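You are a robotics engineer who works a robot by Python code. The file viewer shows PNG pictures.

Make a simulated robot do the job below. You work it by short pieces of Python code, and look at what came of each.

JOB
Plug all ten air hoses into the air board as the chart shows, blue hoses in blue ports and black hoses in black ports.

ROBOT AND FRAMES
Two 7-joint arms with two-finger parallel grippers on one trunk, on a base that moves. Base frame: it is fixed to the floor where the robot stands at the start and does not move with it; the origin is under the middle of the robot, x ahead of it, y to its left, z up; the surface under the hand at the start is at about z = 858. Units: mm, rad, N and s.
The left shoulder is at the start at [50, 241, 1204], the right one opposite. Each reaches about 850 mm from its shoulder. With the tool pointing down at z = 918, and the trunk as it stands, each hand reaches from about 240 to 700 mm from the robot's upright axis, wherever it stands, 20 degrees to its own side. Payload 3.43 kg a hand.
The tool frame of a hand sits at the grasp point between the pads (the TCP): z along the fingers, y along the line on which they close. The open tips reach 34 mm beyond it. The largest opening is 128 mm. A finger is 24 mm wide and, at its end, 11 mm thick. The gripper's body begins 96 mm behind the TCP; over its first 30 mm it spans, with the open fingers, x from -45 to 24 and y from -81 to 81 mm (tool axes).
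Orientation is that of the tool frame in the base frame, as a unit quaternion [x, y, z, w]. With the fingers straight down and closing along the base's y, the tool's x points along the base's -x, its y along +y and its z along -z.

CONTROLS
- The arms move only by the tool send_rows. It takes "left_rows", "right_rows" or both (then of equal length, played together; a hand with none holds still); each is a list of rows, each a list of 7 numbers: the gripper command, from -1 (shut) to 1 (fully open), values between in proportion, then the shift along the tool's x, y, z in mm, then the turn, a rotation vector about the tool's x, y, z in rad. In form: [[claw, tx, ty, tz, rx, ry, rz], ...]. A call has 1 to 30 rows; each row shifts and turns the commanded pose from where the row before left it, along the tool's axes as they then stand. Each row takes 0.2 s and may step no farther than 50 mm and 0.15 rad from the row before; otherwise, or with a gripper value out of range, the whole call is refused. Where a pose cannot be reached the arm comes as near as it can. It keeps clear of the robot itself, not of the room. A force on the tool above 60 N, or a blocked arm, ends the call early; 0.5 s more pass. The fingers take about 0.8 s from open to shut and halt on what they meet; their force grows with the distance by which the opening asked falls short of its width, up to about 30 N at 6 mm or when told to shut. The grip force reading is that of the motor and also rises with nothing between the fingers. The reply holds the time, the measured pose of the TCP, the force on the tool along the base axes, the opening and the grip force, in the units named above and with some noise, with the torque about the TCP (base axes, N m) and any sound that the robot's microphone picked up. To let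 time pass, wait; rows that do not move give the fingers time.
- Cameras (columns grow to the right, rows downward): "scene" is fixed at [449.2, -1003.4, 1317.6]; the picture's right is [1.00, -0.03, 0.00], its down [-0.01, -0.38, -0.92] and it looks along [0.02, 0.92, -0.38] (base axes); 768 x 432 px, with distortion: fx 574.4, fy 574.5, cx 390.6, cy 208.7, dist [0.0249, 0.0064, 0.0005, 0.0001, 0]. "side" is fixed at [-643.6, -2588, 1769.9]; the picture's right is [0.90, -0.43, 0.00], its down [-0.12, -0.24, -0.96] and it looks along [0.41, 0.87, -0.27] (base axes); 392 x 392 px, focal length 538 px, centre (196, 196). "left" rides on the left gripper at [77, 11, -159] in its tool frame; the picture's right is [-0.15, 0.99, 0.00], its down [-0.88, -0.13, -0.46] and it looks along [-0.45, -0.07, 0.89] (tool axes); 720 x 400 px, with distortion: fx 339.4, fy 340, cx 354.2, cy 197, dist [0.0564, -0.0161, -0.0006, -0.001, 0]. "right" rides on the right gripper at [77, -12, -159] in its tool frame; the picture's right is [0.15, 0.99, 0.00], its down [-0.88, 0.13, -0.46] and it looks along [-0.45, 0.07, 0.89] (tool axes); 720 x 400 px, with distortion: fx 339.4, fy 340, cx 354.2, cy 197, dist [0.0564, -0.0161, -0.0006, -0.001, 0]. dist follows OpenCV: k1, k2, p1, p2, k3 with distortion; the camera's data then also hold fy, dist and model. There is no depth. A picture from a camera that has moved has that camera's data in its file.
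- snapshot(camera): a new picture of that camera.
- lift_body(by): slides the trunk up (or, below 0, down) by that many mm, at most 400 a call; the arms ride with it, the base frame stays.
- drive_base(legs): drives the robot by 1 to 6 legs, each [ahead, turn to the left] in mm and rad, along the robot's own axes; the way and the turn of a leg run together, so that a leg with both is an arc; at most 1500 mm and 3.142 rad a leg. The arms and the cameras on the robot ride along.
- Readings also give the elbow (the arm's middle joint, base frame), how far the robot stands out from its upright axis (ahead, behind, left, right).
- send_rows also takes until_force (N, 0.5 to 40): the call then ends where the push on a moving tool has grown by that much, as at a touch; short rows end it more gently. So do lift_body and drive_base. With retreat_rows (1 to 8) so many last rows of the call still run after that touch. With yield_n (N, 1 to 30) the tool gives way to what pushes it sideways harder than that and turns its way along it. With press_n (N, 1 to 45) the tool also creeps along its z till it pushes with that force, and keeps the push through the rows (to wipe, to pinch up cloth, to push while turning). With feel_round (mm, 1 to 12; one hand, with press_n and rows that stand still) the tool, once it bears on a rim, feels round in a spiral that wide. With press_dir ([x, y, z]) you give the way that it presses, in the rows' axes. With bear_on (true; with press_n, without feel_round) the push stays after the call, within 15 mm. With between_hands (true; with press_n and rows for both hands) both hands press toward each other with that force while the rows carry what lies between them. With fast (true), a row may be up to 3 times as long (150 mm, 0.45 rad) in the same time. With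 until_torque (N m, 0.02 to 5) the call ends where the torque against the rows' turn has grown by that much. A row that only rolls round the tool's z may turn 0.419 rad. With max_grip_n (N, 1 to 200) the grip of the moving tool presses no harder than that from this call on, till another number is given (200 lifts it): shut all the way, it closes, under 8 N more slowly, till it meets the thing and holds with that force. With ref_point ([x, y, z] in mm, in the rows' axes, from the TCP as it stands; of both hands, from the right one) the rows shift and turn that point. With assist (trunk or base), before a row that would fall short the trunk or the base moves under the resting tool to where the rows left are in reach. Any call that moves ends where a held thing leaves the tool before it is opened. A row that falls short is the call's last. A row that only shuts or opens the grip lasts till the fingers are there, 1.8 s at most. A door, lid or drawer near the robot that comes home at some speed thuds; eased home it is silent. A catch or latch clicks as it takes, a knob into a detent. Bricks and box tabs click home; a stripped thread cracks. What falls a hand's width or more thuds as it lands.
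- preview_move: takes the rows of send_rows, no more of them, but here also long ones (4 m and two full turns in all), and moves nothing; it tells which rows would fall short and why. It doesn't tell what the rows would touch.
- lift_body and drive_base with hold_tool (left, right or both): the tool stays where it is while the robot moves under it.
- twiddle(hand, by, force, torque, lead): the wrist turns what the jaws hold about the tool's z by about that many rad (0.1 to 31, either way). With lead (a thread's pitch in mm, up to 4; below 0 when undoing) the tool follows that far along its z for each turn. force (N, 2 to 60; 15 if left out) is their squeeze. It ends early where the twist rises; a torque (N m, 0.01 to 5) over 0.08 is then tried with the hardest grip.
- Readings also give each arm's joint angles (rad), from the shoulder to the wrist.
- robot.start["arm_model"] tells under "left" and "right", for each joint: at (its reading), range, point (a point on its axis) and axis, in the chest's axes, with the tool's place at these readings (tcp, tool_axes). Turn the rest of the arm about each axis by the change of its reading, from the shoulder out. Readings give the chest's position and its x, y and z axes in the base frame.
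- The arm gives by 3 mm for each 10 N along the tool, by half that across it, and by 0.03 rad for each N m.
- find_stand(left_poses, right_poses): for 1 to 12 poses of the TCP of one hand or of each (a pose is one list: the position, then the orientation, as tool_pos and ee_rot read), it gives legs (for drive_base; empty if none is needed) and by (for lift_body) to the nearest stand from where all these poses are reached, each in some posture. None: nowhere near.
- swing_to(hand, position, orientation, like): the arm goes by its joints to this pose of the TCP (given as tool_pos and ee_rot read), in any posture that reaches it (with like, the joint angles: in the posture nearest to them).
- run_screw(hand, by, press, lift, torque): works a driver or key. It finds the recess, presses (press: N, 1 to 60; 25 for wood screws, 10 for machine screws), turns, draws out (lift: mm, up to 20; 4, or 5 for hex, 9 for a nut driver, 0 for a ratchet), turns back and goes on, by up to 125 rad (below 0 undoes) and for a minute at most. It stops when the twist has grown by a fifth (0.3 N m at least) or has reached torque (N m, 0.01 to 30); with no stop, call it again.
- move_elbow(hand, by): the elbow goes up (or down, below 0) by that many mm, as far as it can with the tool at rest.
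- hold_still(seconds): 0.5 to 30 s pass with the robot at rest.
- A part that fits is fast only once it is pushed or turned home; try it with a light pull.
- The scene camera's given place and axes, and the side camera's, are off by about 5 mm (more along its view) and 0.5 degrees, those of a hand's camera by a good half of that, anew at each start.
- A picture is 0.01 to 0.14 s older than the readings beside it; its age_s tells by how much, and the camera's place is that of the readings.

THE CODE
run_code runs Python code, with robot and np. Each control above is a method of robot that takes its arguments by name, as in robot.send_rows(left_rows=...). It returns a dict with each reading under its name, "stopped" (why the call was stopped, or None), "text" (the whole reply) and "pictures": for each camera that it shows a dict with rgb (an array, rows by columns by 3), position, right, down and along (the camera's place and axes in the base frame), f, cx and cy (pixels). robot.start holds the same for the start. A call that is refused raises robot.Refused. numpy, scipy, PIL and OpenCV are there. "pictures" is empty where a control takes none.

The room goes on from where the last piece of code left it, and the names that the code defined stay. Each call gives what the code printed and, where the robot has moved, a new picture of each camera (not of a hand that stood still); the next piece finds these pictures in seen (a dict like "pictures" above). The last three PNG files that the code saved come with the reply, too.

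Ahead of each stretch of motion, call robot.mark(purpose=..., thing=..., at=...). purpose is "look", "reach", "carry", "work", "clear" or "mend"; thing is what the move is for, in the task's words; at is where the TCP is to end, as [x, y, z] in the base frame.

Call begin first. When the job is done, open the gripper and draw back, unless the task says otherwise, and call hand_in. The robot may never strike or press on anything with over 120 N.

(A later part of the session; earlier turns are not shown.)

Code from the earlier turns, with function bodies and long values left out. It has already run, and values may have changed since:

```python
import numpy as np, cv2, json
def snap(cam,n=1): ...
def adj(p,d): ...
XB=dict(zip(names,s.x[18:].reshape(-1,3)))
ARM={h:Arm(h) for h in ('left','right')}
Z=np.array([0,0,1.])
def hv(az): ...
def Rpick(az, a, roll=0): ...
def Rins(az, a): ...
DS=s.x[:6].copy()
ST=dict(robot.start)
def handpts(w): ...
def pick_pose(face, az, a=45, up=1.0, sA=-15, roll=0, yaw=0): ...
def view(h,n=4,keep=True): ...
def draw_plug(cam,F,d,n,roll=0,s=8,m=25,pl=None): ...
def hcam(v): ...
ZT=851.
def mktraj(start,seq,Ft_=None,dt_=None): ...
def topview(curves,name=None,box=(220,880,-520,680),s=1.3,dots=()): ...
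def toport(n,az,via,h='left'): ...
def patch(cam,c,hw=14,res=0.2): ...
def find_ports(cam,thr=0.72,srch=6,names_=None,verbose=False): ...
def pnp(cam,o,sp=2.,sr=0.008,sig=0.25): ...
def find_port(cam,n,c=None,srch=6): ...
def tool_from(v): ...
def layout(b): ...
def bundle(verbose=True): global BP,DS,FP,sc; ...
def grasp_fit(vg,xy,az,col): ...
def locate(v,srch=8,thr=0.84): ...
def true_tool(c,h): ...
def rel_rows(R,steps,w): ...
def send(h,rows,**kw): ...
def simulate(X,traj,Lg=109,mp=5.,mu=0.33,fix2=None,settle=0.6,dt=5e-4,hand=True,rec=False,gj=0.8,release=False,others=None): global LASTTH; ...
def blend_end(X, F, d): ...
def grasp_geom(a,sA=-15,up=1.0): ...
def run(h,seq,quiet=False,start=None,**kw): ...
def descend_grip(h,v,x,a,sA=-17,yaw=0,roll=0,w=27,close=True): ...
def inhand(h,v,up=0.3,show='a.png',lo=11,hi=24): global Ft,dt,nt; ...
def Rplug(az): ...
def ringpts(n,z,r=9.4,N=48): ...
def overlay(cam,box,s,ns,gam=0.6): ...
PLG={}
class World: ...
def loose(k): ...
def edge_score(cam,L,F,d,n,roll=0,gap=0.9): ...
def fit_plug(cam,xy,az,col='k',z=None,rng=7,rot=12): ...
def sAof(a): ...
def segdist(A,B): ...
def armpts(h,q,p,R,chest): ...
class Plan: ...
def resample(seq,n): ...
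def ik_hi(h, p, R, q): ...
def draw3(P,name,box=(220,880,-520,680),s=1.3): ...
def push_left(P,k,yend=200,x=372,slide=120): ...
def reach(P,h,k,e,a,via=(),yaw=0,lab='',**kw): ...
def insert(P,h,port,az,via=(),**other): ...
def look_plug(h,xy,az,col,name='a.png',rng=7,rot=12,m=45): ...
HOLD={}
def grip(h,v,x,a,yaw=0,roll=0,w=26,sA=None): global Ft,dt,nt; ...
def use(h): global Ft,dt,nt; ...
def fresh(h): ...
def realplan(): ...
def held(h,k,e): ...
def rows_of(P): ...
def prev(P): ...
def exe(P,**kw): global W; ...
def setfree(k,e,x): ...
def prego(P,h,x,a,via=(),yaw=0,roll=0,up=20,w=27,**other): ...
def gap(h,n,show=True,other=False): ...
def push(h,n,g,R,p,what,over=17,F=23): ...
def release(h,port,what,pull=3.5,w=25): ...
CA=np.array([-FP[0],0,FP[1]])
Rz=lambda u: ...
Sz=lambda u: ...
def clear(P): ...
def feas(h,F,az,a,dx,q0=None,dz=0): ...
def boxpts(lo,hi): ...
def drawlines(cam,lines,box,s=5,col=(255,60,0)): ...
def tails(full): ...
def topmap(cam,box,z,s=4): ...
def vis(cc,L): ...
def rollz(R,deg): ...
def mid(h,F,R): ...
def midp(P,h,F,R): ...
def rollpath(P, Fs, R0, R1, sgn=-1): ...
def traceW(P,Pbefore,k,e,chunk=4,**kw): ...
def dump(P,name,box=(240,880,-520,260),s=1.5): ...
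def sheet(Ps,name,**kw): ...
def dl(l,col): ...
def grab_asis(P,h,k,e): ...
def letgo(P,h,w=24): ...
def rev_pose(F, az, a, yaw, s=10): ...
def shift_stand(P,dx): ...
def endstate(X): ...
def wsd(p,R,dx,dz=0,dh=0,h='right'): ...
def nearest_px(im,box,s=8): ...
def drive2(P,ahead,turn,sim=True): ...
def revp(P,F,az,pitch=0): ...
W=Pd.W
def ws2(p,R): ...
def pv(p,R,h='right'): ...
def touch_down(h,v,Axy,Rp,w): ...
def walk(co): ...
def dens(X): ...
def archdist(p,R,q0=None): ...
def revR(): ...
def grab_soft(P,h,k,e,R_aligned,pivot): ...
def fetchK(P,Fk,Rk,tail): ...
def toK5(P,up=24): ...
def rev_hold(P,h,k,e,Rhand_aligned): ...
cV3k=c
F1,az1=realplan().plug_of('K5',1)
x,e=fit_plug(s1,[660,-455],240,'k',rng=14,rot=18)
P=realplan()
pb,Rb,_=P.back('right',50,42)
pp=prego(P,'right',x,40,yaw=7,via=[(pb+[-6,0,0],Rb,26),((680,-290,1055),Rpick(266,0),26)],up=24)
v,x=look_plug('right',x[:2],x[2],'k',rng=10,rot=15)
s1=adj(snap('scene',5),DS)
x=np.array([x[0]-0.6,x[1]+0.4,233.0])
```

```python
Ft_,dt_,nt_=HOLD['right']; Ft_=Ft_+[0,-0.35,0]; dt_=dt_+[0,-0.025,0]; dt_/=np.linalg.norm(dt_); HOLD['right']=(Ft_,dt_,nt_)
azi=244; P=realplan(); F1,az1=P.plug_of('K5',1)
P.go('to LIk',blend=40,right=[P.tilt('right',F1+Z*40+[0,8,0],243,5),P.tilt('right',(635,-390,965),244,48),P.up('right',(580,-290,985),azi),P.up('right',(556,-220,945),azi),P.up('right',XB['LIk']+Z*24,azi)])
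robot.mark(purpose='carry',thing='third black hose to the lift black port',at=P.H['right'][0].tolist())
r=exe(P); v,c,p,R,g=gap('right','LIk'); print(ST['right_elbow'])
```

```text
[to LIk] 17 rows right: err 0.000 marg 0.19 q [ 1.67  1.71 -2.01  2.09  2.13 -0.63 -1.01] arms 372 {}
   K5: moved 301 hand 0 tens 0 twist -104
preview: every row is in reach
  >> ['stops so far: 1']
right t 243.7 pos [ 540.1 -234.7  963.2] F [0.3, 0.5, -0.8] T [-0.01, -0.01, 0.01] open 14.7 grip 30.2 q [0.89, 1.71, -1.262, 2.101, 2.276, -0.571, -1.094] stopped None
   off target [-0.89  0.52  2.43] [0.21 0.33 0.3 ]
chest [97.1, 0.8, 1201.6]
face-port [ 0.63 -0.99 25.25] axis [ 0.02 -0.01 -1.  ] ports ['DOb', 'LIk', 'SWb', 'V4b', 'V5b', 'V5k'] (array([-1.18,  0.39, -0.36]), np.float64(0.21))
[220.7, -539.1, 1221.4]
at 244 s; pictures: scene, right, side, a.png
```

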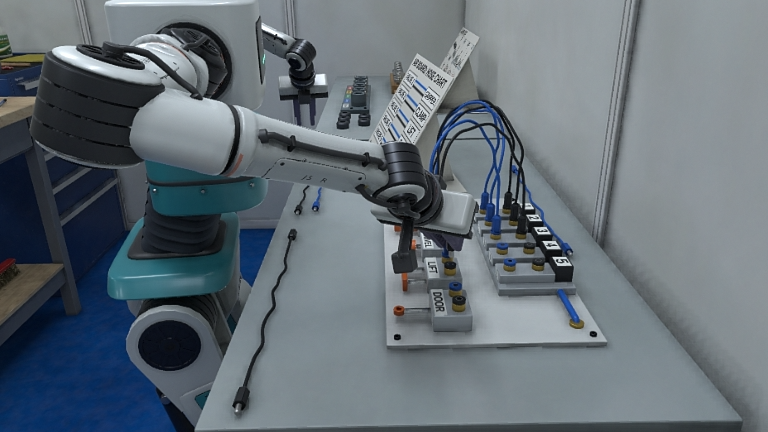

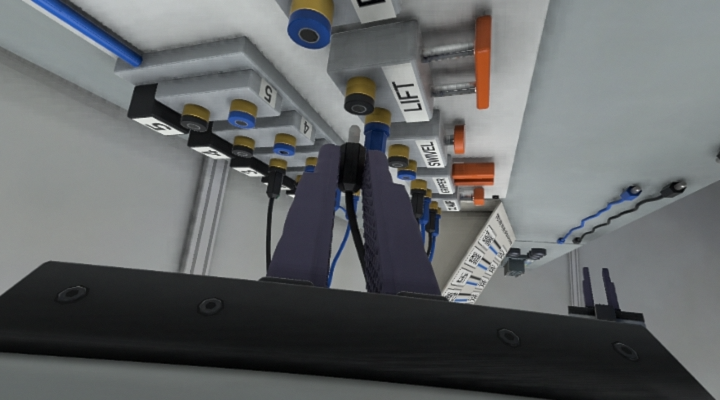

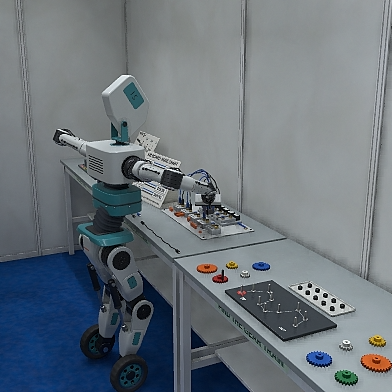

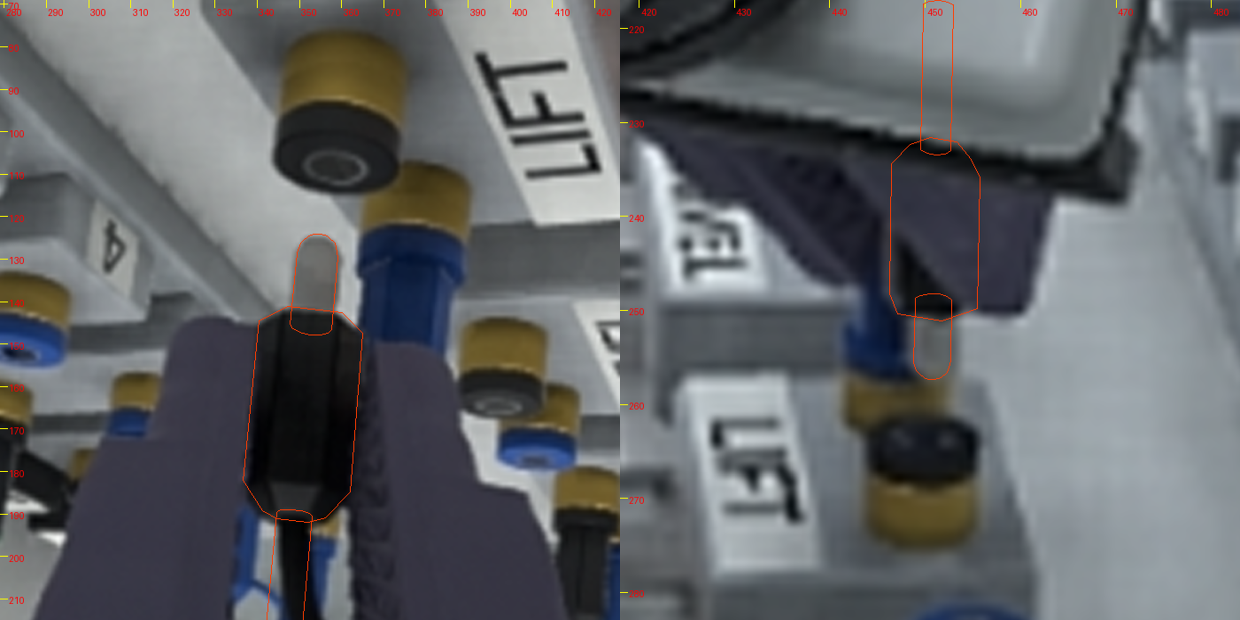

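```python
ok=push('right','LIk',g,R,p,'third black hose into the lift black port')
v,c,p,R,g=gap('right','LIk')
if ok: release('right','LIk','third black hose at the lift',pull=4,w=24)
```

```text
>> ['heard: snap', 'stops so far: 1', "stopped in row 12 (right hand): the force on the tool changed by as much as was asked; the commanded pose now lies on the row's line, as far along as the tool got"]
right t 246.7 pos [ 540.1 -234.7  935.7] F [-0.7, 1.1, 3.7] T [0.17, -0.02, 0.04] open 14.7 grip 30.1 q [0.855, 1.677, -1.318, 2.075, 2.323, -0.501, -1.206] stopped stopped in row 12 (right hand): the force on the tool changed by as much as was asked; the commanded pose now lies on the row's line, as far along as the tool got
face-port [ 0.47  0.41 -0.87] axis [ 0.03 -0.   -1.  ] ports ['DOk', 'V4b', 'V5b', 'V5k'] (array([0.06, 1.75, 0.31]), np.float64(0.11))
  >> ['stops so far: 1']
right t 247.1 pos [ 541.5 -233.7  936.6] F [4.4, 2.4, -10.1] T [-0.1, -0.05, -0.02] open 14.7 grip 29.8 q [0.852, 1.677, -1.299, 2.084, 2.272, -0.511, -1.143] stopped None
   pull -10.1 rose 2.0
  >> ['stops so far: 1']
right t 248.8 pos [ 541.4 -233.5  936.7] F [-0.2, -0.6, -0.2] T [0.0, 0.0, 0.0] open 24.5 grip 0.1 q [0.848, 1.676, -1.297, 2.084, 2.267, -0.508, -1.14] stopped None
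at 249 s; pictures: scene, right, side, a.png
```

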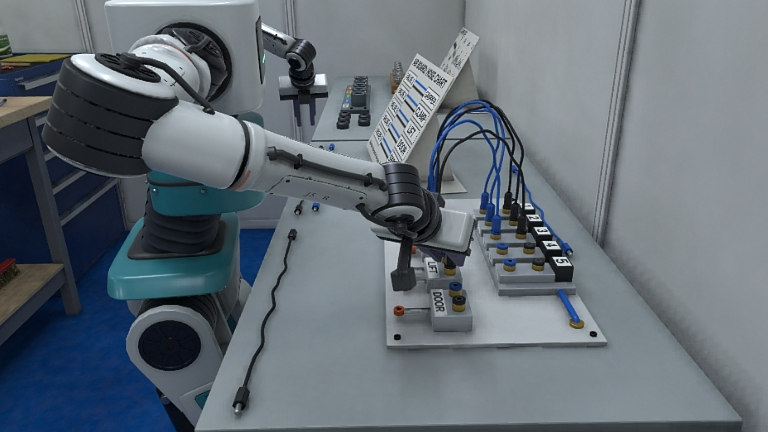

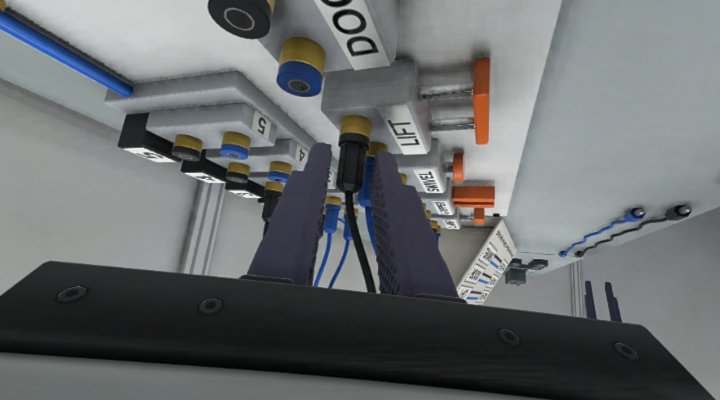

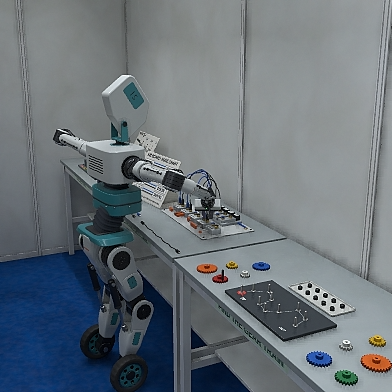

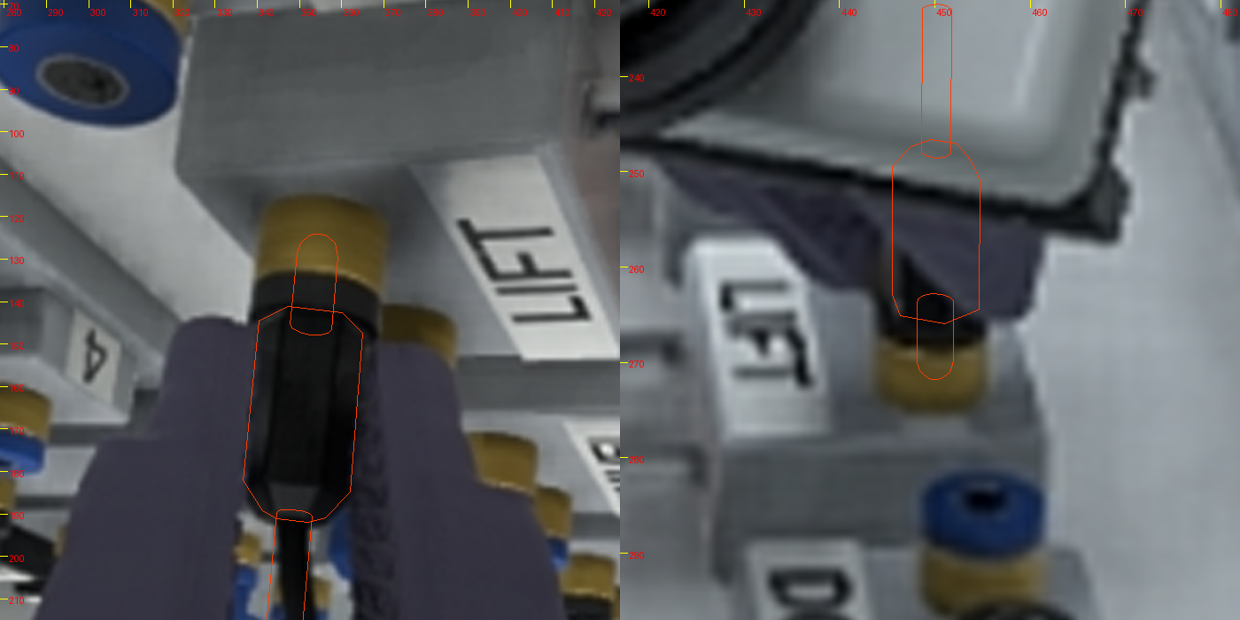

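```python
x,e=fit_plug(cV3k,PLG['B4-'][:2],-90,'b',rng=8,rot=12); print(x,e)
if e>0.6: setfree('B4',1,x)
ak=42; yk=-6
def toB4(P,up=24):
    Fk,azk=P.plug_of('B4',1); pk,Rk=rev_pose(Fk,azk,ak,yk,s=9); p0,R0,_=P.back('right',42,12)
    Fs=[((575,-300,1005),.18),((700,-275,1015),.65),((765,-170,955),1)]
    P.go('to B4-',blend=45,right=[(p0,R0,24)]+[(np.array(F,float),R,24) for F,R in rollpath(P,Fs,R0,Rk,+1)]+[(pk+Z*up,Rk,24)]); return pk,Rk
P=realplan(); pk,Rk=toB4(P); P.go('down',right=[(pk,Rk,24)],rep=False); Fk=rev_hold(P,'right','B4',1,Rpick(90,ak)); Q11=P.copy()
def fetchB(P,Fk,Rk,tail): P.go('fetch',right=[midp(P,'right',Fk+[2,-18,20],Rk)]+[midp(P,'right',F,Rpick(az,ak,rl)) for F,az,rl in tail])
P=Q11.copy(); fetchB(P,Fk,Rk,[((785,-280,900),82,-12),((740,-420,935),55,-10),((600,-465,945),25,-5),((460,-465,905),18,0),((385,-455,858.5),18,0)])
for mu in (.33,.22): tr,Wt=traceW(P,Q11,'B4',0,chunk=3,mu=mu); print(mu,[tuple(int(v) for v in t[[0,1,3]]) for t in tr])
letgo(P,'right'); Vb1=P.copy(); p0,R0,_=P.H['right']; F0,az0=P.plug_of('B4',0); print(F0,az0)
reach(P,'right','B4',0,42,via=[(p0+[5,0,45],R0,24),((600,-420,965),Rpick(25,42),26),((735,-320,945),Rpick(az0,42),26)]); Vb2=P.copy(); R7=P.H['right'][1]
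Fs=[(F0+[-4,0,45],0.0),((770,-235,965),.2),((715,-190,990),.55),((660,-155,975),.9),((648,-148,945),1)]
P.go('to V4b',blend=40,right=[midp(P,'right',F,R_) for F,R_ in rollpath(P,Fs,R7,Rins(270,42))]+[P.up('right',XB['V4b']+Z*24,270),P.up('right',XB['V4b'],270)]); P.seat('right','V4b'); Vb3=P.copy()
F1,az1=P.plug_of('B4',1)
reach(P,'right','B4',1,38,yaw=12,via=[P.back('right',55,40),((560,-340,1050),Rpick(260,0),26)]); Vb4=P.copy()
sheet([Vb1,Vb2,Vb3,Vb4],'a.png')
```

```text
[781.12 -87.17 -88.38] 0.6362566746320908
[to B4-] 27 rows right: err 0.000 marg 0.21 q [ 1.47  0.46 -1.94  0.58  2.65 -1.13  1.6 ] arms 372 {'r-fing-board': 18}
   K5: moved 42 hand 0 tens 0 twist -105
   B4: moved 3 hand 0 tens 0 free+ (array([787., 399., 858.]), 90, 2)
   max x 787.4521211407425
[fetch] 21 rows right: err 0.000 marg 0.10 q [ 1.38  2.46 -2.1   2.19  2.07 -0.36  2.1 ] arms 372 {'r-fing-board': 18, 'r-body-valves': 25}
   B4: moved 600 hand 0 tens 12 free+ (array([ 797., -201.,  857.]), 40, -2)
0.33 [(786, 342, 790), (788, 216, 795), (793, 86, 797), (800, -4, 800), (800, -80, 800), (808, -158, 808), (794, -197, 794)]
0.22 [(786, 341, 790), (788, 215, 796), (795, 85, 800), (805, -7, 805), (807, -90, 807), (829, -184, 829), (811, -222, 811)]
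[ 797.27 -200.87  857.36] 40.227570500101805
[reach B4+] 16 rows right: err 0.000 marg 0.10 q [ 1.11  1.01 -1.33  1.37  1.57 -0.65  2.83] arms 372 {'r-fing-board': 8}
   
[to V4b] 33 rows right: err 0.000 marg 0.14 q [ 1.58  1.07 -1.94  1.41  2.55 -0.98 -1.53] arms 372 {'r-fing-board': 19}
   B4: moved 195 hand 1 tens 5 free- (array([ 499., -432.,  859.]), -154, 4)
[reach B4-] 19 rows right: err 0.000 marg 0.15 q [ 1.53  1.04 -1.94  1.44  1.53 -1.83 -0.11] arms 372 {}
   B4: moved 12 hand 13 tens 1 free- (array([ 498., -431.,  859.]), -159, 4)
at 249 s; pictures: a.png
```

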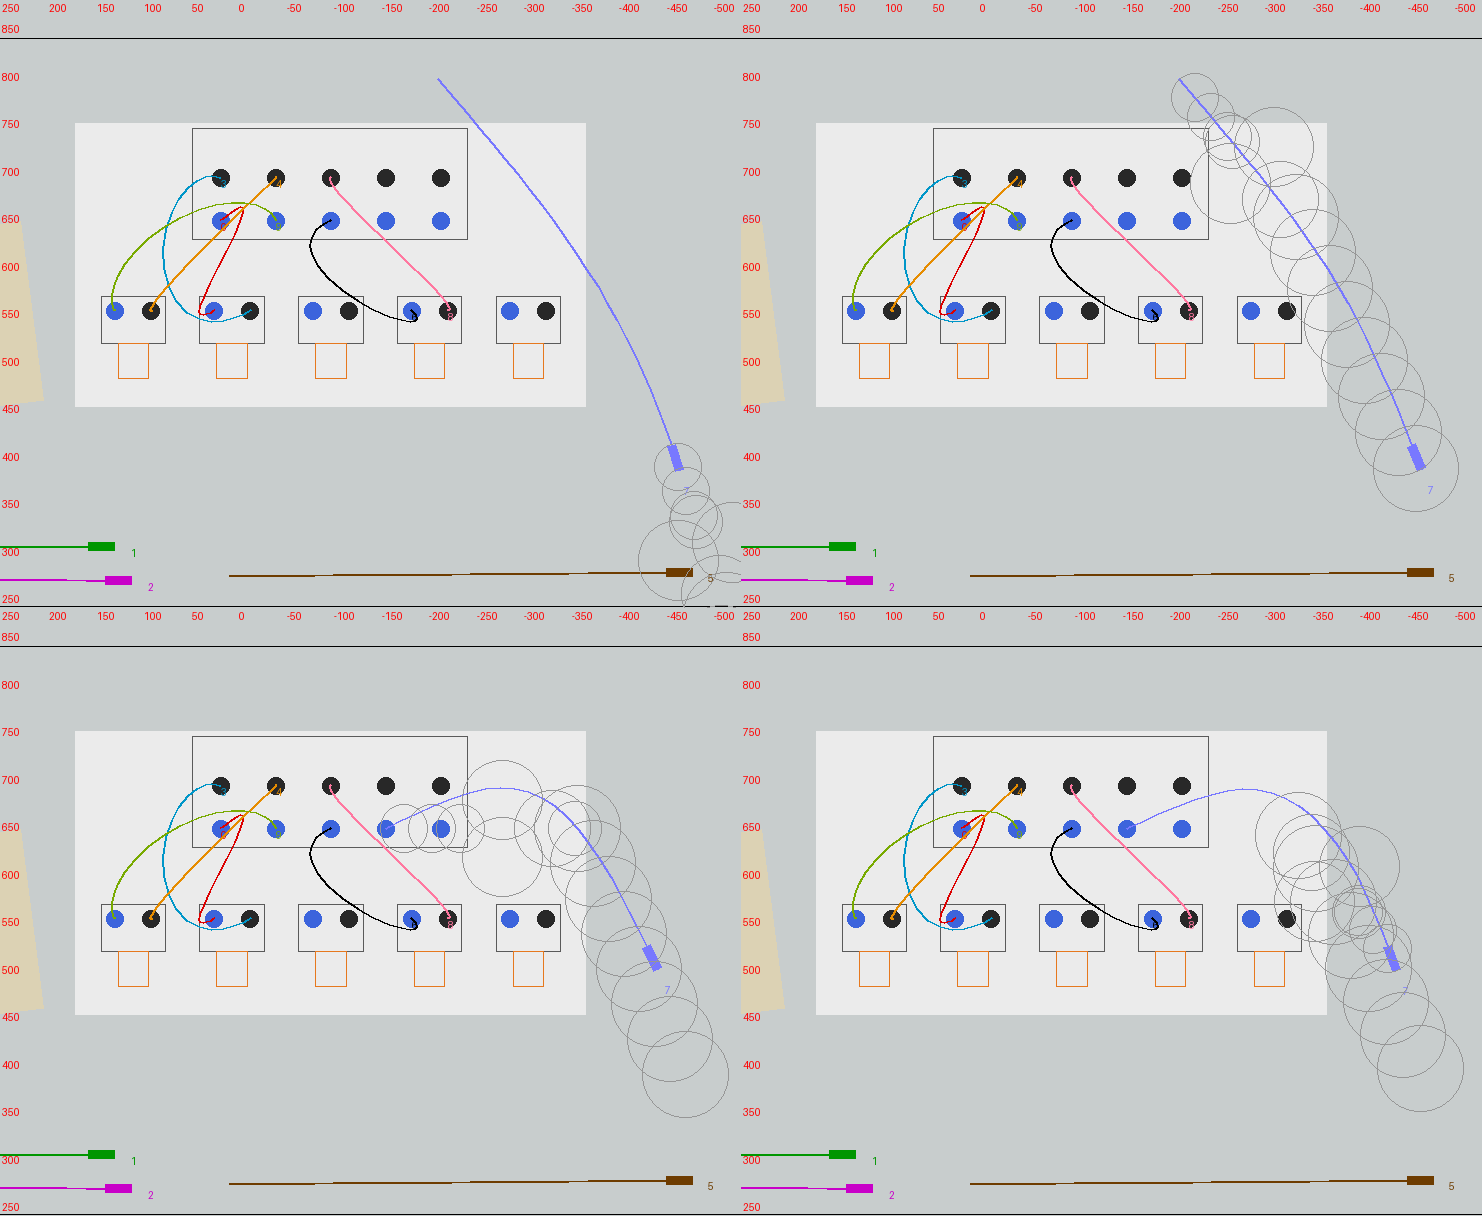

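```python
def pickcheck(P,k,e,a_,yaws=(0,8,15)):
    F,az=P.plug_of(k,e); c,Rc=P.chest; out=[]
    for yw in yaws:
        p,R=pick_pose(F,az,a_,up=0,sA=sAof(a_),yaw=yw); q=np.array([1.5,.8,-1.9,1.0,1.3,-1.7,-.5])
        for _ in range(3): q,er=ARM['right'].ik(Rc.T@(p-c),Rc.T@R,q,(0,0,0),pull=.05,it=40,marg=.03)
        out.append(f'yaw{yw}: ws{ws2(p,R):.0f} e{er:.2f} q6 {q[5]:.2f} wall{clear(handpts(26)@R.T+p)["wall"].min():.0f}')
    print('    free',F.round(),round(az),' | '.join(out))
outs=[]; RES={}
for nm,tail in (('640',[((785,-300,915),78,-14),((730,-410,930),55,-8),((660,-448,890),38,-2),((640,-453,858.5),35,0)]),
                ('570',[((788,-300,915),78,-14),((735,-420,935),52,-8),((620,-458,915),30,-2),((570,-458,858.5),25,0)])):
    P=Q11.copy(); fetchB(P,Fk,Rk,tail); letgo(P,'right'); p0,R0,_=P.H['right']; F0,az0=P.plug_of('B4',0); RES[nm]=P.copy()
    reach(P,'right','B4',0,42,yaw=-4,via=[(p0+[5,0,45],R0,24),((745,-300,965),Rpick(58,42),26)]); R7=P.H['right'][1]; Pb=P.copy(); outs.append(Pb)
    for vn,Fs in (('lo',[(F0+[-4,0,45],0.0),((F0[0]-12,F0[1]-15,968),.12),((750,-110,995),.42),((675,-160,990),.78),((650,-150,950),1)]),
                  ('hi',[(F0+[-4,0,45],0.0),((F0[0]-8,F0[1]-10,985),.14),((765,-100,1025),.5),((690,-150,1020),.88),((652,-150,955),1)])):
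        P=Pb.copy(); P.kw=dict(mu=.38); P.go('to V4b '+nm+vn,blend=40,right=[midp(P,'right',F,R_) for F,R_ in rollpath(P,Fs,R7,Rins(270,42))]+[P.up('right',XB['V4b']+Z*24,270),P.up('right',XB['V4b'],270)]); P.seat('right','V4b'); pickcheck(P,'B4',1,40); outs.append(P)
sheet(outs,'a.png')
```

```text
[fetch] 15 rows right: err 0.000 marg 0.27 q [ 1.53  1.61 -1.99  1.49  2.34 -0.59  2.05] arms 372 {'r-fing-board': 18, 'r-body-valves': 25}
   B4: moved 413 hand 0 tens 7 free+ (array([803., -13., 858.]), 84, 2)
[reach B4+] 15 rows right: err 0.000 marg 0.22 q [ 1.4   0.29 -1.91  0.4   2.65 -1.07  1.67] arms 372 {'r-fing-board': 20, 'r-body-valves': 20, 'r-body-wall': 24}
   
[to V4b 640lo] 29 rows right: err 0.000 marg 0.21 q [ 1.58  1.07 -1.94  1.41  2.55 -0.98 -1.53] arms 372 {'r-body-valves': 28, 'r-body-wall': 25}
   B4: moved 233 hand 0 tens 5 free- (array([ 648., -458.,  859.]), -132, 3)
    free [ 648. -458.  859.] 228 yaw0: ws610 e0.00 q6 -1.79 wall48 | yaw8: ws590 e0.00 q6 -1.77 wall68 | yaw15: ws572 e0.00 q6 -1.75 wall88
[to V4b 640hi] 29 rows right: err 0.000 marg 0.21 q [ 1.59  1.07 -1.95  1.41  2.56 -0.98 -1.53] arms 372 {'r-body-valves': 28, 'r-body-wall': 25}
   B4: moved 241 hand 0 tens 7 free- (array([ 663., -442.,  858.]), -133, 2)
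    free [ 663. -442.  858.] 227 yaw0: ws624 e0.04 q6 -1.84 wall31 | yaw8: ws605 e0.00 q6 -1.77 wall51 | yaw15: ws587 e0.00 q6 -1.75 wall71
[fetch] 17 rows right: err 0.000 marg 0.26 q [ 1.58  1.88 -2.04  1.81  1.94 -0.46  2.45] arms 372 {'r-fing-board': 18, 'r-body-valves': 25}
   B4: moved 458 hand 0 tens 7 free+ (array([808., -59., 858.]), 80, 2)
[reach B4+] 16 rows right: err 0.000 marg 0.23 q [ 1.42  0.44 -1.92  0.56  2.63 -1.    1.71] arms 372 {'r-fing-board': 23, 'r-body-valves': 20, 'r-body-wall': 25}
   
[to V4b 570lo] 30 rows right: err 0.000 marg 0.22 q [ 1.58  1.07 -1.95  1.41  2.55 -0.98 -1.53] arms 372 {'r-body-valves': 28, 'r-body-wall': 26}
   B4: moved 211 hand 0 tens 7 free- (array([ 583., -456.,  859.]), -140, 4)
    free [ 583. -456.  859.] 220 yaw0: ws568 e0.00 q6 -1.85 wall93 | yaw8: ws550 e0.00 q6 -1.83 wall110 | yaw15: ws533 e0.00 q6 -1.81 wall128
[to V4b 570hi] 30 rows right: err 0.000 marg 0.22 q [ 1.59  1.07 -1.95  1.41  2.56 -0.98 -1.53] arms 372 {'r-body-valves': 28, 'r-body-wall': 26}
   B4: moved 229 hand 0 tens 15 free- (array([ 628., -418.,  857.]), -139, 0)
    free [ 628. -418.  857.] 221 yaw0: ws604 e0.00 q6 -1.87 wall50 | yaw8: ws586 e0.00 q6 -1.84 wall67 | yaw15: ws570 e0.00 q6 -1.81 wall85
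at 249 s; pictures: a.png
```

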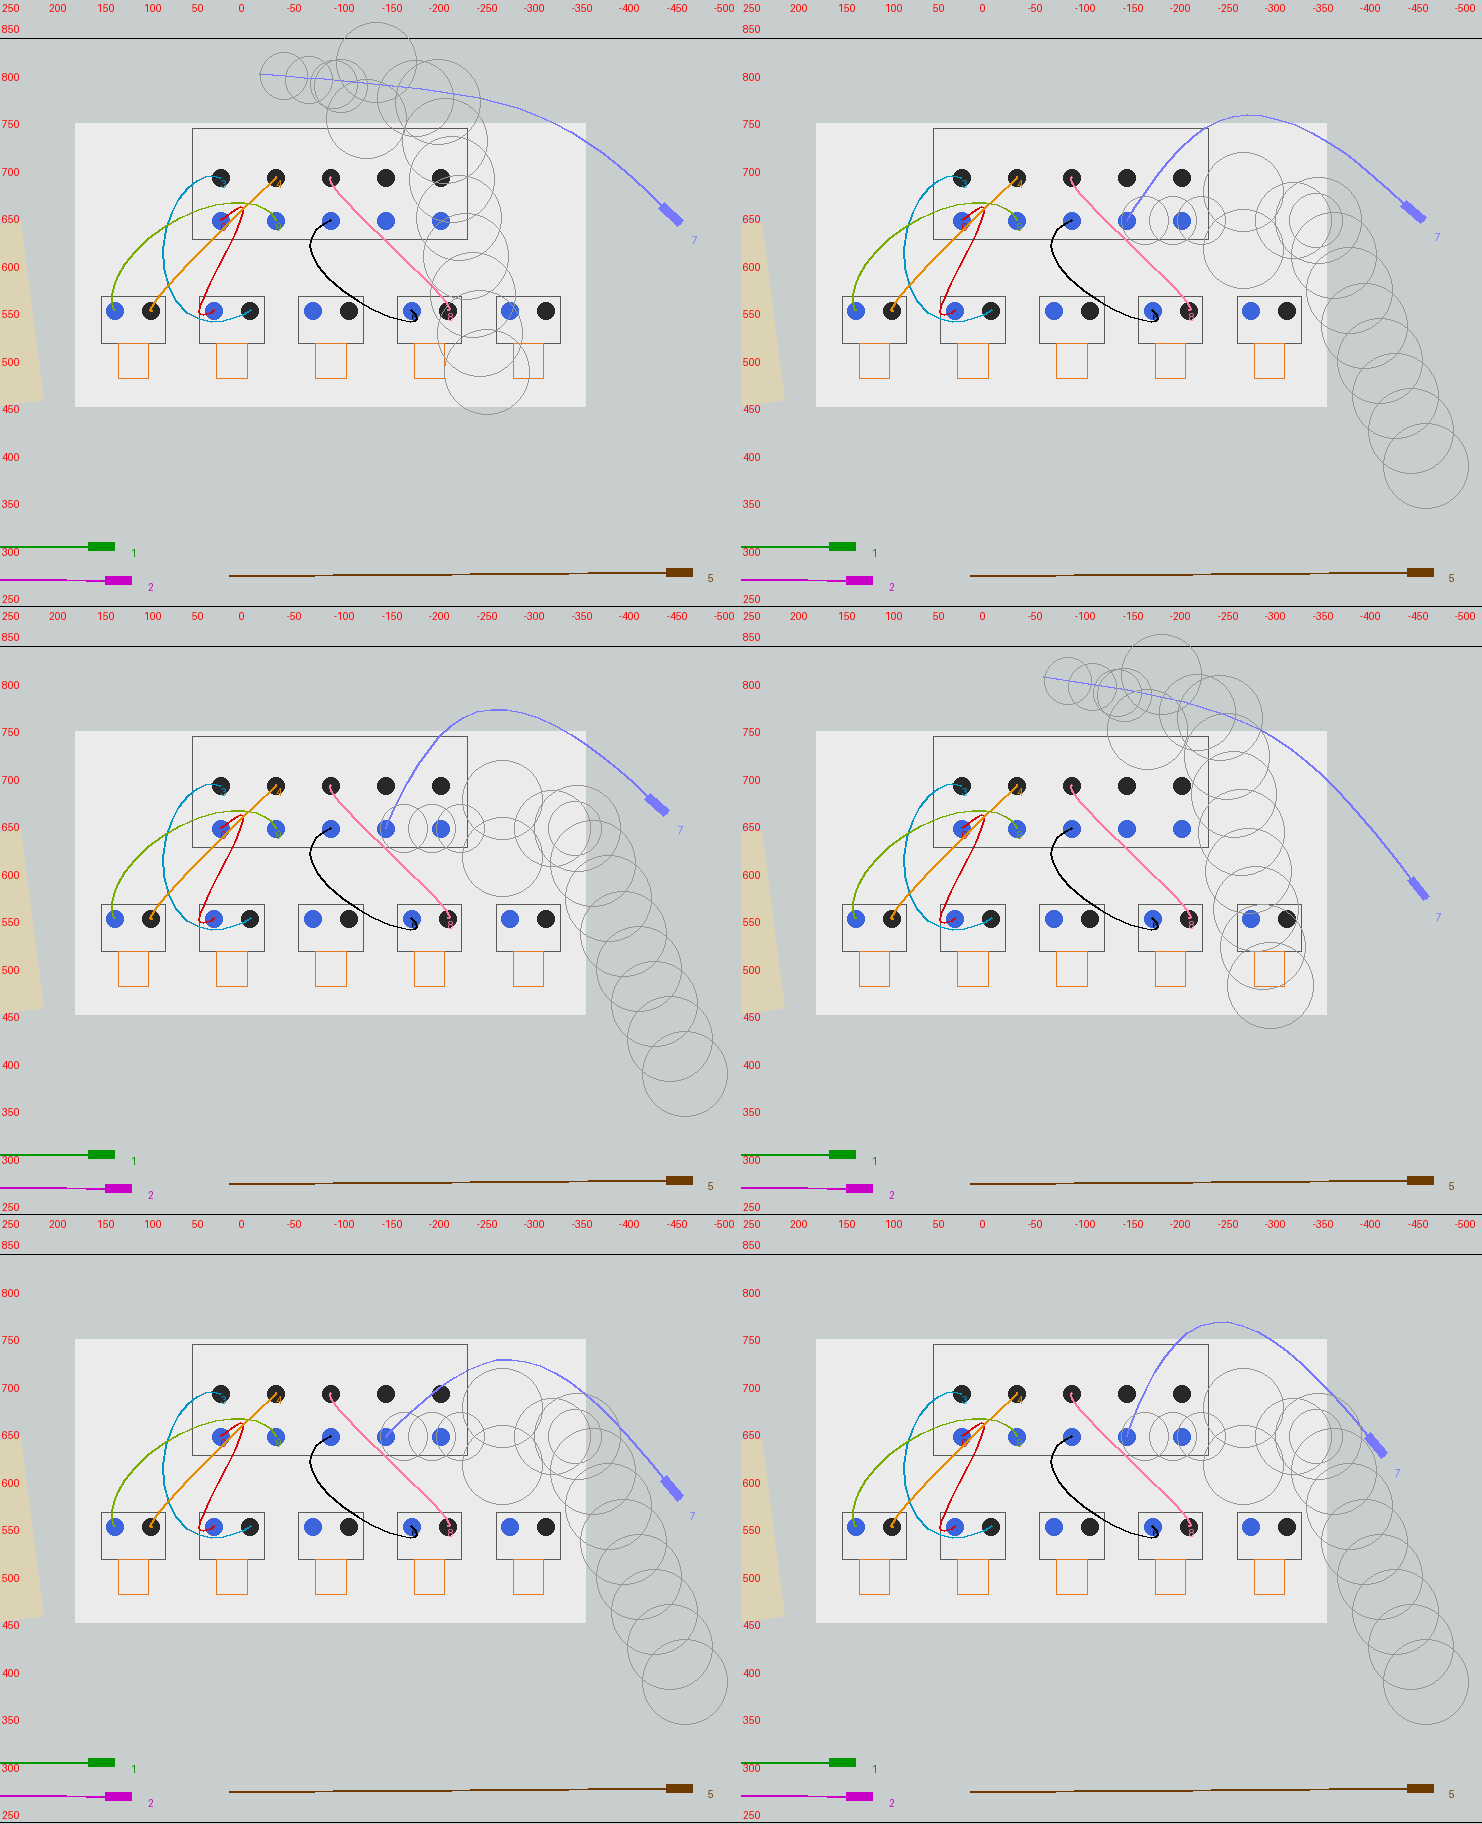

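```python
P=realplan(); pk,Rk=toB4(P)
robot.mark(purpose='reach',thing='last far blue hose, nearer plug',at=pk.tolist())
r=exe(P); v,x=look_plug('right',P.plug_of('B4',1)[0][:2],-90,'b',m=60); print(ST['right_elbow'])
```

```text
[to B4-] 27 rows right: err 0.000 marg 0.21 q [ 1.47  0.46 -1.94  0.58  2.65 -1.13  1.6 ] arms 372 {'r-fing-board': 18}
   K5: moved 42 hand 0 tens 0 twist -105
preview: every row is in reach
  >> ['stops so far: 1']
right t 254.6 pos [778.4 -90.7 913.4] F [0.3, -0.5, 0.8] T [0.0, 0.01, 0.05] open 24.5 grip 0.0 q [1.25, 0.471, -1.159, 0.623, 1.916, -1.283, 1.77] stopped None
   off target [-1.44  0.87  5.41] [ 0.23 -0.05  0.2 ]
chest [97.4, 1.8, 1203.5]
plug [781.35 -85.32 -87.82] score 0.66
[473.4, -309.0, 1124.3]
at 255 s; pictures: scene, right, side, a.png
```

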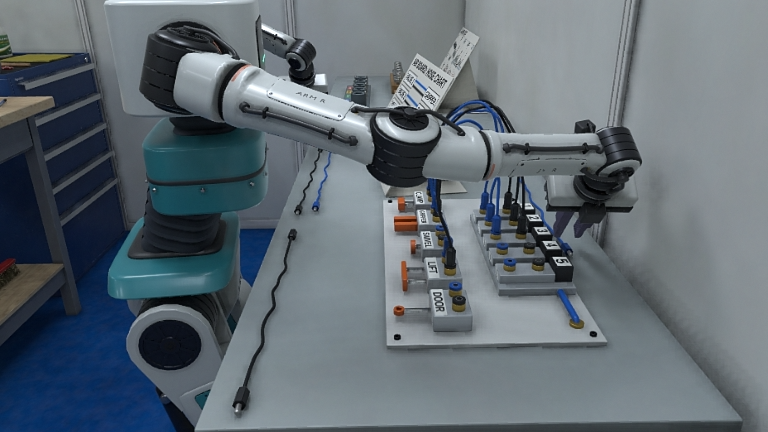

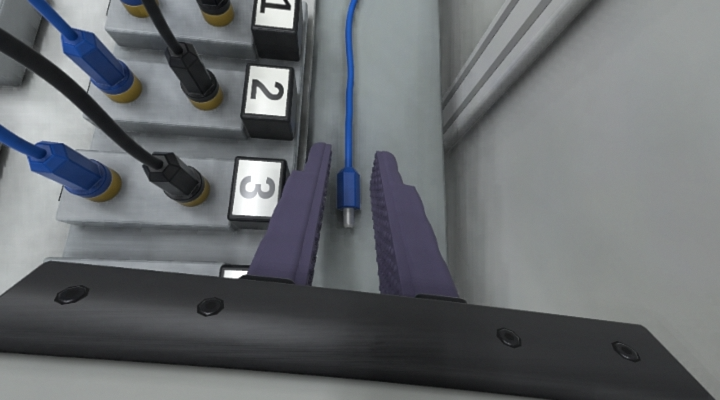

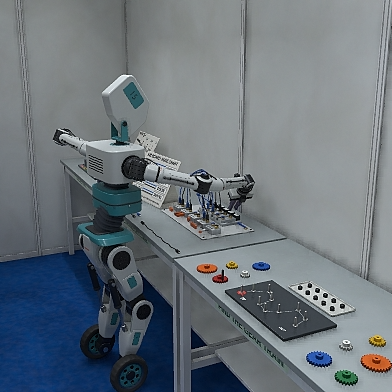

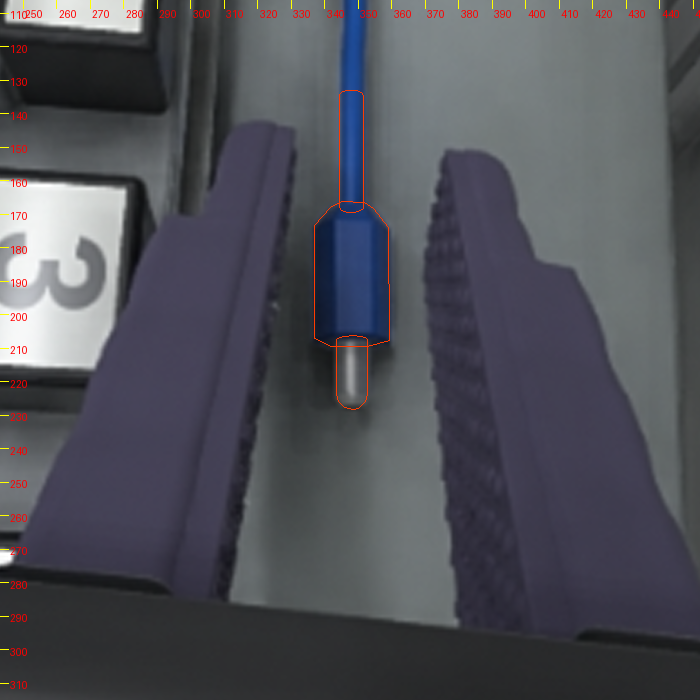

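```python
setfree('B4',1,x); Rk=Rpick(86,ak)
r,v1,p,R=touch_down('right',v,x[:2]+[0.5,9],Rk,24); Ac=p+R@CA
assert r['stopped'] and abs(Ac[2]-ZT)<2.8
r=send('right',[[-1,0,0,0,0,0,0]]); assert 12.5<ST['right_opening']<15.5
P=realplan(); Rk=P.H['right'][1]; Fk=rev_hold(P,'right','B4',1,Rpick(91,ak)); P.H0=dict(P.H)
fetchB(P,Fk,Rk,[((788,-300,915),78,-14),((735,-418,935),52,-8),((630,-456,915),32,-2),((585,-457,870),28,0)])
robot.mark(purpose='carry',thing='last far blue hose, drawn along the strip into reach',at=P.H['right'][0].tolist())
r=exe(P)
s1=adj(snap('scene',5),DS); F0,az0=P.plug_of('B4',0); xK,e=fit_plug(s1,F0[:2],az0,'b',rng=14,rot=14); print(xK,e); draw_plug(s1,np.r_[xK[:2],ZT+6.5],hv(xK[2]),Z,m=25).save('a.png')
```

```text
>> ['stops so far: 1', "stopped in row 9 (right hand): the force on the tool changed by as much as was asked; the commanded pose now lies on the row's line, as far along as the tool got"]
right t 257.0 pos [780.8 -92.1 883.1] F [0.0, 0.0, -0.7] T [-0.03, 0.02, 0.0] open 24.5 grip 0.0 q [1.223, 0.403, -1.138, 0.478, 1.913, -1.278, 1.665] stopped stopped in row 9 (right hand): the force on the tool changed by as much as was asked; the commanded pose now lies on the row's line, as far along as the tool got
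corner [782.85 -78.03 849.06]
  >> ['stops so far: 1']
right t 257.9 pos [780.7 -92.4 883.2] F [0.6, -0.4, 1.4] T [-0.02, 0.01, -0.01] open 14.4 grip 30.1 q [1.223, 0.405, -1.138, 0.478, 1.913, -1.278, 1.665] stopped None
   B4: moved 5 hand 0 tens 1 free+ (array([787., 403., 858.]), 90, 2)
   max x 787.4733169771303
[fetch] 16 rows right: err 0.000 marg 0.44 q [ 1.46  1.83 -1.92  1.76  2.09 -0.49  2.31] arms 372 {'r-fing-board': 20, 'r-body-valves': 22}
   B4: moved 452 hand 0 tens 7 free+ (array([808., -49., 858.]), 82, 2)
preview: every row is in reach
  >> ['stops so far: 1']
right t 261.7 pos [ 580.1 -460.   898.1] F [0.2, 0.3, 0.5] T [-0.01, -0.01, -0.03] open 14.4 grip 30.2 q [0.784, 1.819, -1.396, 1.759, 2.438, -0.374, 2.084] stopped None
   off target [ 0.66 -0.05  3.93] [-0.34  0.26  0.15]
chest [97.5, 1.8, 1203.6]
[800.04 -49.02  82.43] 0.8446788188435875
at 262 s; pictures: scene, right, side, a.png
```

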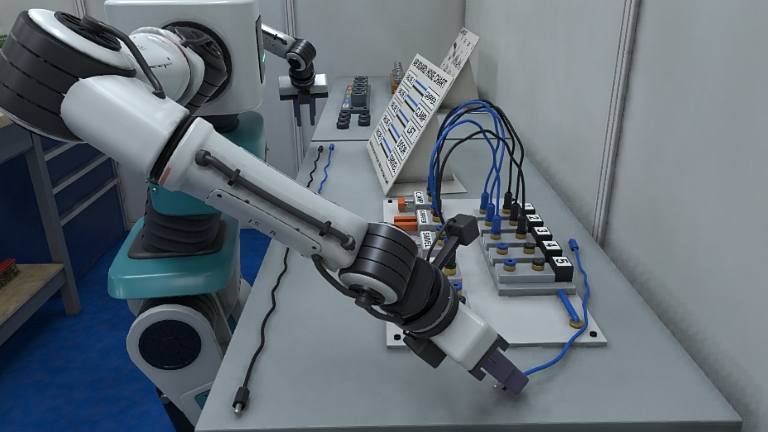

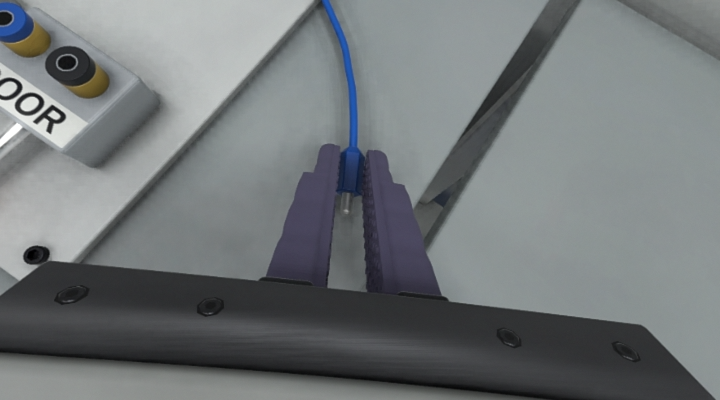

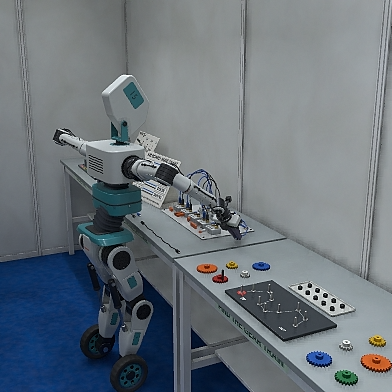

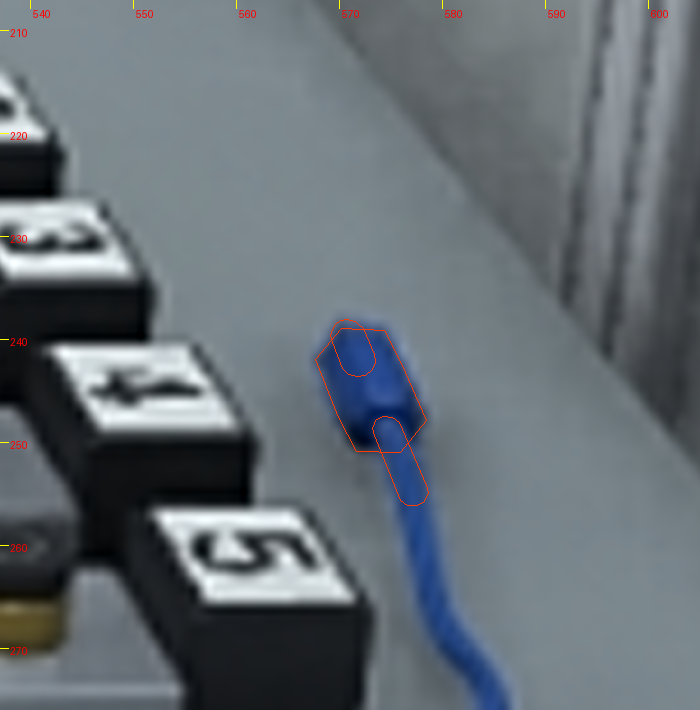

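```python
p,R=fresh('right'); robot.mark(purpose='carry',thing='last far blue hose, its end laid on the table',at=(p-Z*14).tolist())
r=send('right',rel_rows(R,[-Z*4.5,-Z*4.5,-Z*3,-Z*2.5,-Z*2.5,-Z*2.5,-Z*2.5],0),until_force=2.0)
robot.mark(purpose='clear',thing='last far blue hose',at=(p+Z*30).tolist())
r=send('right',rel_rows(R,[Z*0],24))
W.end['B4'][1]=None; v=view('right'); x,e=fit_plug(hcam(v),[585,-457],208,'b',rng=8,rot=15); print(x,e)
s1=adj(snap('scene',5),DS); xK,e=fit_plug(s1,xK[:2],xK[2],'b',rng=8,rot=10); print(xK,e)
setfree('B4',1,x); setfree('B4',0,xK)
P=realplan(); p0,R0,_=P.H['right']
pp=prego(P,'right',xK,42,yaw=-7,via=[(p0+[3,3,45],R0,24),((745,-310,968),Rpick(58,42),26),((783,-160,935),Rpick(73,42),27)],up=24); print({k:v for k,v in P.last['mins'].items() if v<45})
assert min(P.last['mins']['r-body-wall'],P.last['mins']['r-fing-wall'])>=18
robot.mark(purpose='reach',thing='last far blue hose, other plug',at=pp.tolist())
r=exe(P); v,x=look_plug('right',xK[:2],xK[2],'b',m=60)
```

```text
>> ['stops so far: 1', "stopped in row 6 (right hand): the force on the tool changed by as much as was asked; the commanded pose now lies on the row's line, as far along as the tool got"]
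right t 263.4 pos [ 580.3 -459.9  882.9] F [0.2, 0.7, 0.8] T [0.0, -0.01, 0.0] open 14.4 grip 29.9 q [0.796, 1.792, -1.44, 1.744, 2.47, -0.347, 2.037] stopped stopped in row 6 (right hand): the force on the tool changed by as much as was asked; the commanded pose now lies on the row's line, as far along as the tool got
  >> ['stops so far: 1']
right t 264.1 pos [ 580.2 -459.9  882.9] F [0.6, -0.3, -0.5] T [0.01, 0.0, 0.01] open 24.5 grip 0.0 q [0.796, 1.792, -1.44, 1.744, 2.47, -0.347, 2.037] stopped None
[ 585.28 -460.02  213.65] 0.6416339994084502
[800.06 -49.11  82.25] 0.8411294751714894
[pre] 15 rows right: err 0.000 marg 0.43 q [ 1.35  0.53 -1.53  0.75  2.18 -1.01  1.94] arms 372 {'r-fing-board': 27}
   B4: moved 12 hand 0 tens 0 free+ (array([800., -49., 858.]), 84, 2) free- (array([ 589., -463.,  857.]), -141, 1)
{'r-fing-board': 27, 'r-body-valves': 44, 'r-body-wall': 34}
preview: every row is in reach
  >> ['stops so far: 1']
right t 267.7 pos [793.5 -79.2 907. ] F [0.1, -0.5, 0.2] T [0.03, -0.02, -0.01] open 26.6 grip 0.1 q [1.182, 0.494, -1.063, 0.766, 1.756, -1.15, 2.026] stopped None
   off target [-0.55  1.98 -0.49] [-0.11  0.24 -0.13]
chest [98.5, 0.9, 1201.9]
plug [800.54 -47.63  81.39] score 0.76
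at 268 s; pictures: scene, right, side, a.png
```

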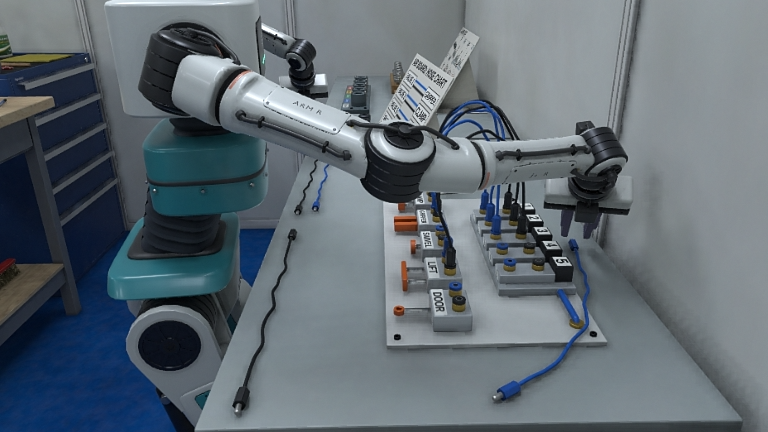

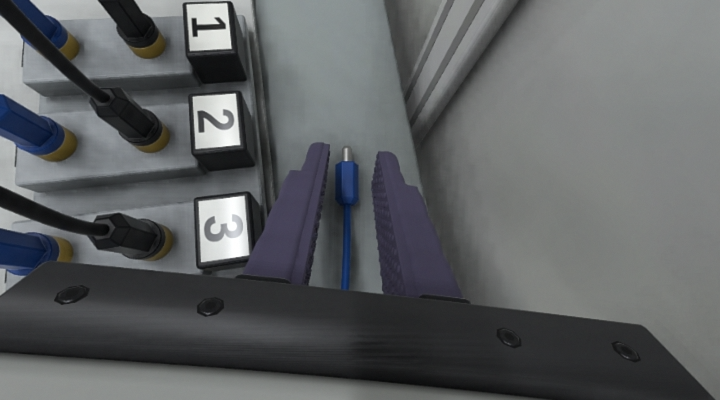

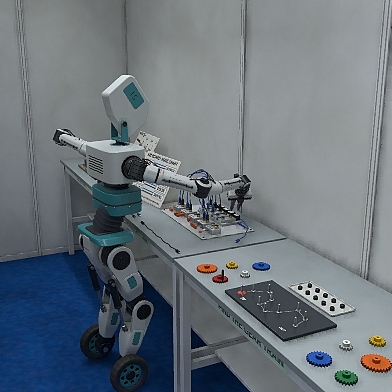

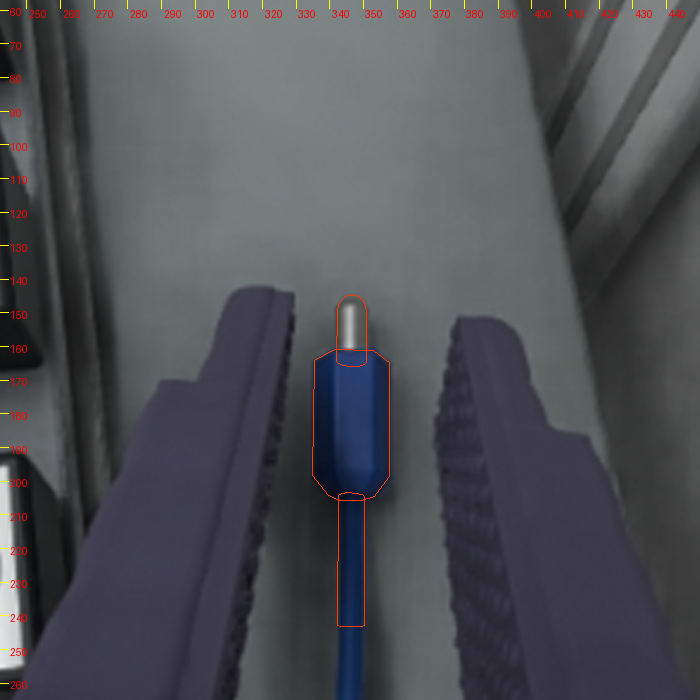

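```python
setfree('B4',0,x)
vg=grip('right',v,x,42,yaw=-6.2); held('right','B4',0)
Pa=realplan(); p,R,_=Pa.H['right']; F0=p+R@HOLD['right'][0]; print(F0)
Fs=[(F0+[-3,0,45],0.0),((F0[0]-12,F0[1]-15,968),.12),((750,-112,995),.42),((675,-162,990),.78),((650,-151,950),1)]
P=Pa.copy(); P.kw=dict(mu=.38); P.go('to V4b',blend=40,right=[midp(P,'right',F,R_) for F,R_ in rollpath(P,Fs,R,Rins(270,P.hold['right'][2]))]+[P.up('right',XB['V4b']+Z*24,270)]); prev(P)
for mu in (.4,.25): tr,Wt=traceW(P,Pa,'B4',1,mu=mu); print(mu,[tuple(int(v) for v in t[[0,1,3]]) for t in tr],endstate(Wt.X['B4']))
```

```text
>> ['stops so far: 1', "stopped in row 9 (right hand): the force on the tool changed by as much as was asked; the commanded pose now lies on the row's line, as far along as the tool got"]
right t 269.9 pos [793.7 -78.8 883.7] F [-0.4, 0.5, 1.2] T [-0.02, -0.02, -0.02] open 26.6 grip 0.0 q [1.148, 0.466, -1.049, 0.709, 1.754, -1.129, 1.97] stopped stopped in row 9 (right hand): the force on the tool changed by as much as was asked; the commanded pose now lies on the row's line, as far along as the tool got
corner [796.75 -66.49 849.64]
  >> ['stops so far: 1']
right t 270.7 pos [793.8 -78.7 883.8] F [-1.2, 0.6, 0.6] T [-0.04, -0.01, -0.01] open 14.6 grip 29.8 q [1.152, 0.459, -1.047, 0.693, 1.758, -1.138, 1.955] stopped None
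sA -19.8 Ft [ 7.15  0.   41.8 ] dt [0.74 0.   0.67]
[802.25 -48.55 856.65]
[to V4b] 29 rows right: err 0.000 marg 0.37 q [ 1.59  1.1  -1.87  1.44  2.49 -1.02 -1.45] arms 372 {'r-body-valves': 27}
   B4: moved 214 hand 0 tens 5 free- (array([ 593., -464.,  859.]), -135, 4)
preview: every row is in reach
0.4 [(589, -464, 794), (590, -465, 792), (591, -465, 793), (592, -464, 783), (592, -464, 765), (592, -464, 742), (592, -464, 721), (592, -464, 722)] (array([ 592., -464.,  859.]), -135, 4)
0.25 [(590, -467, 794), (591, -467, 792), (595, -464, 796), (599, -459, 788), (601, -460, 770), (602, -460, 748), (602, -460, 729), (602, -460, 730)] (array([ 602., -460.,  859.]), -134, 4)
at 271 s; pictures: scene, right, side, b.png
```

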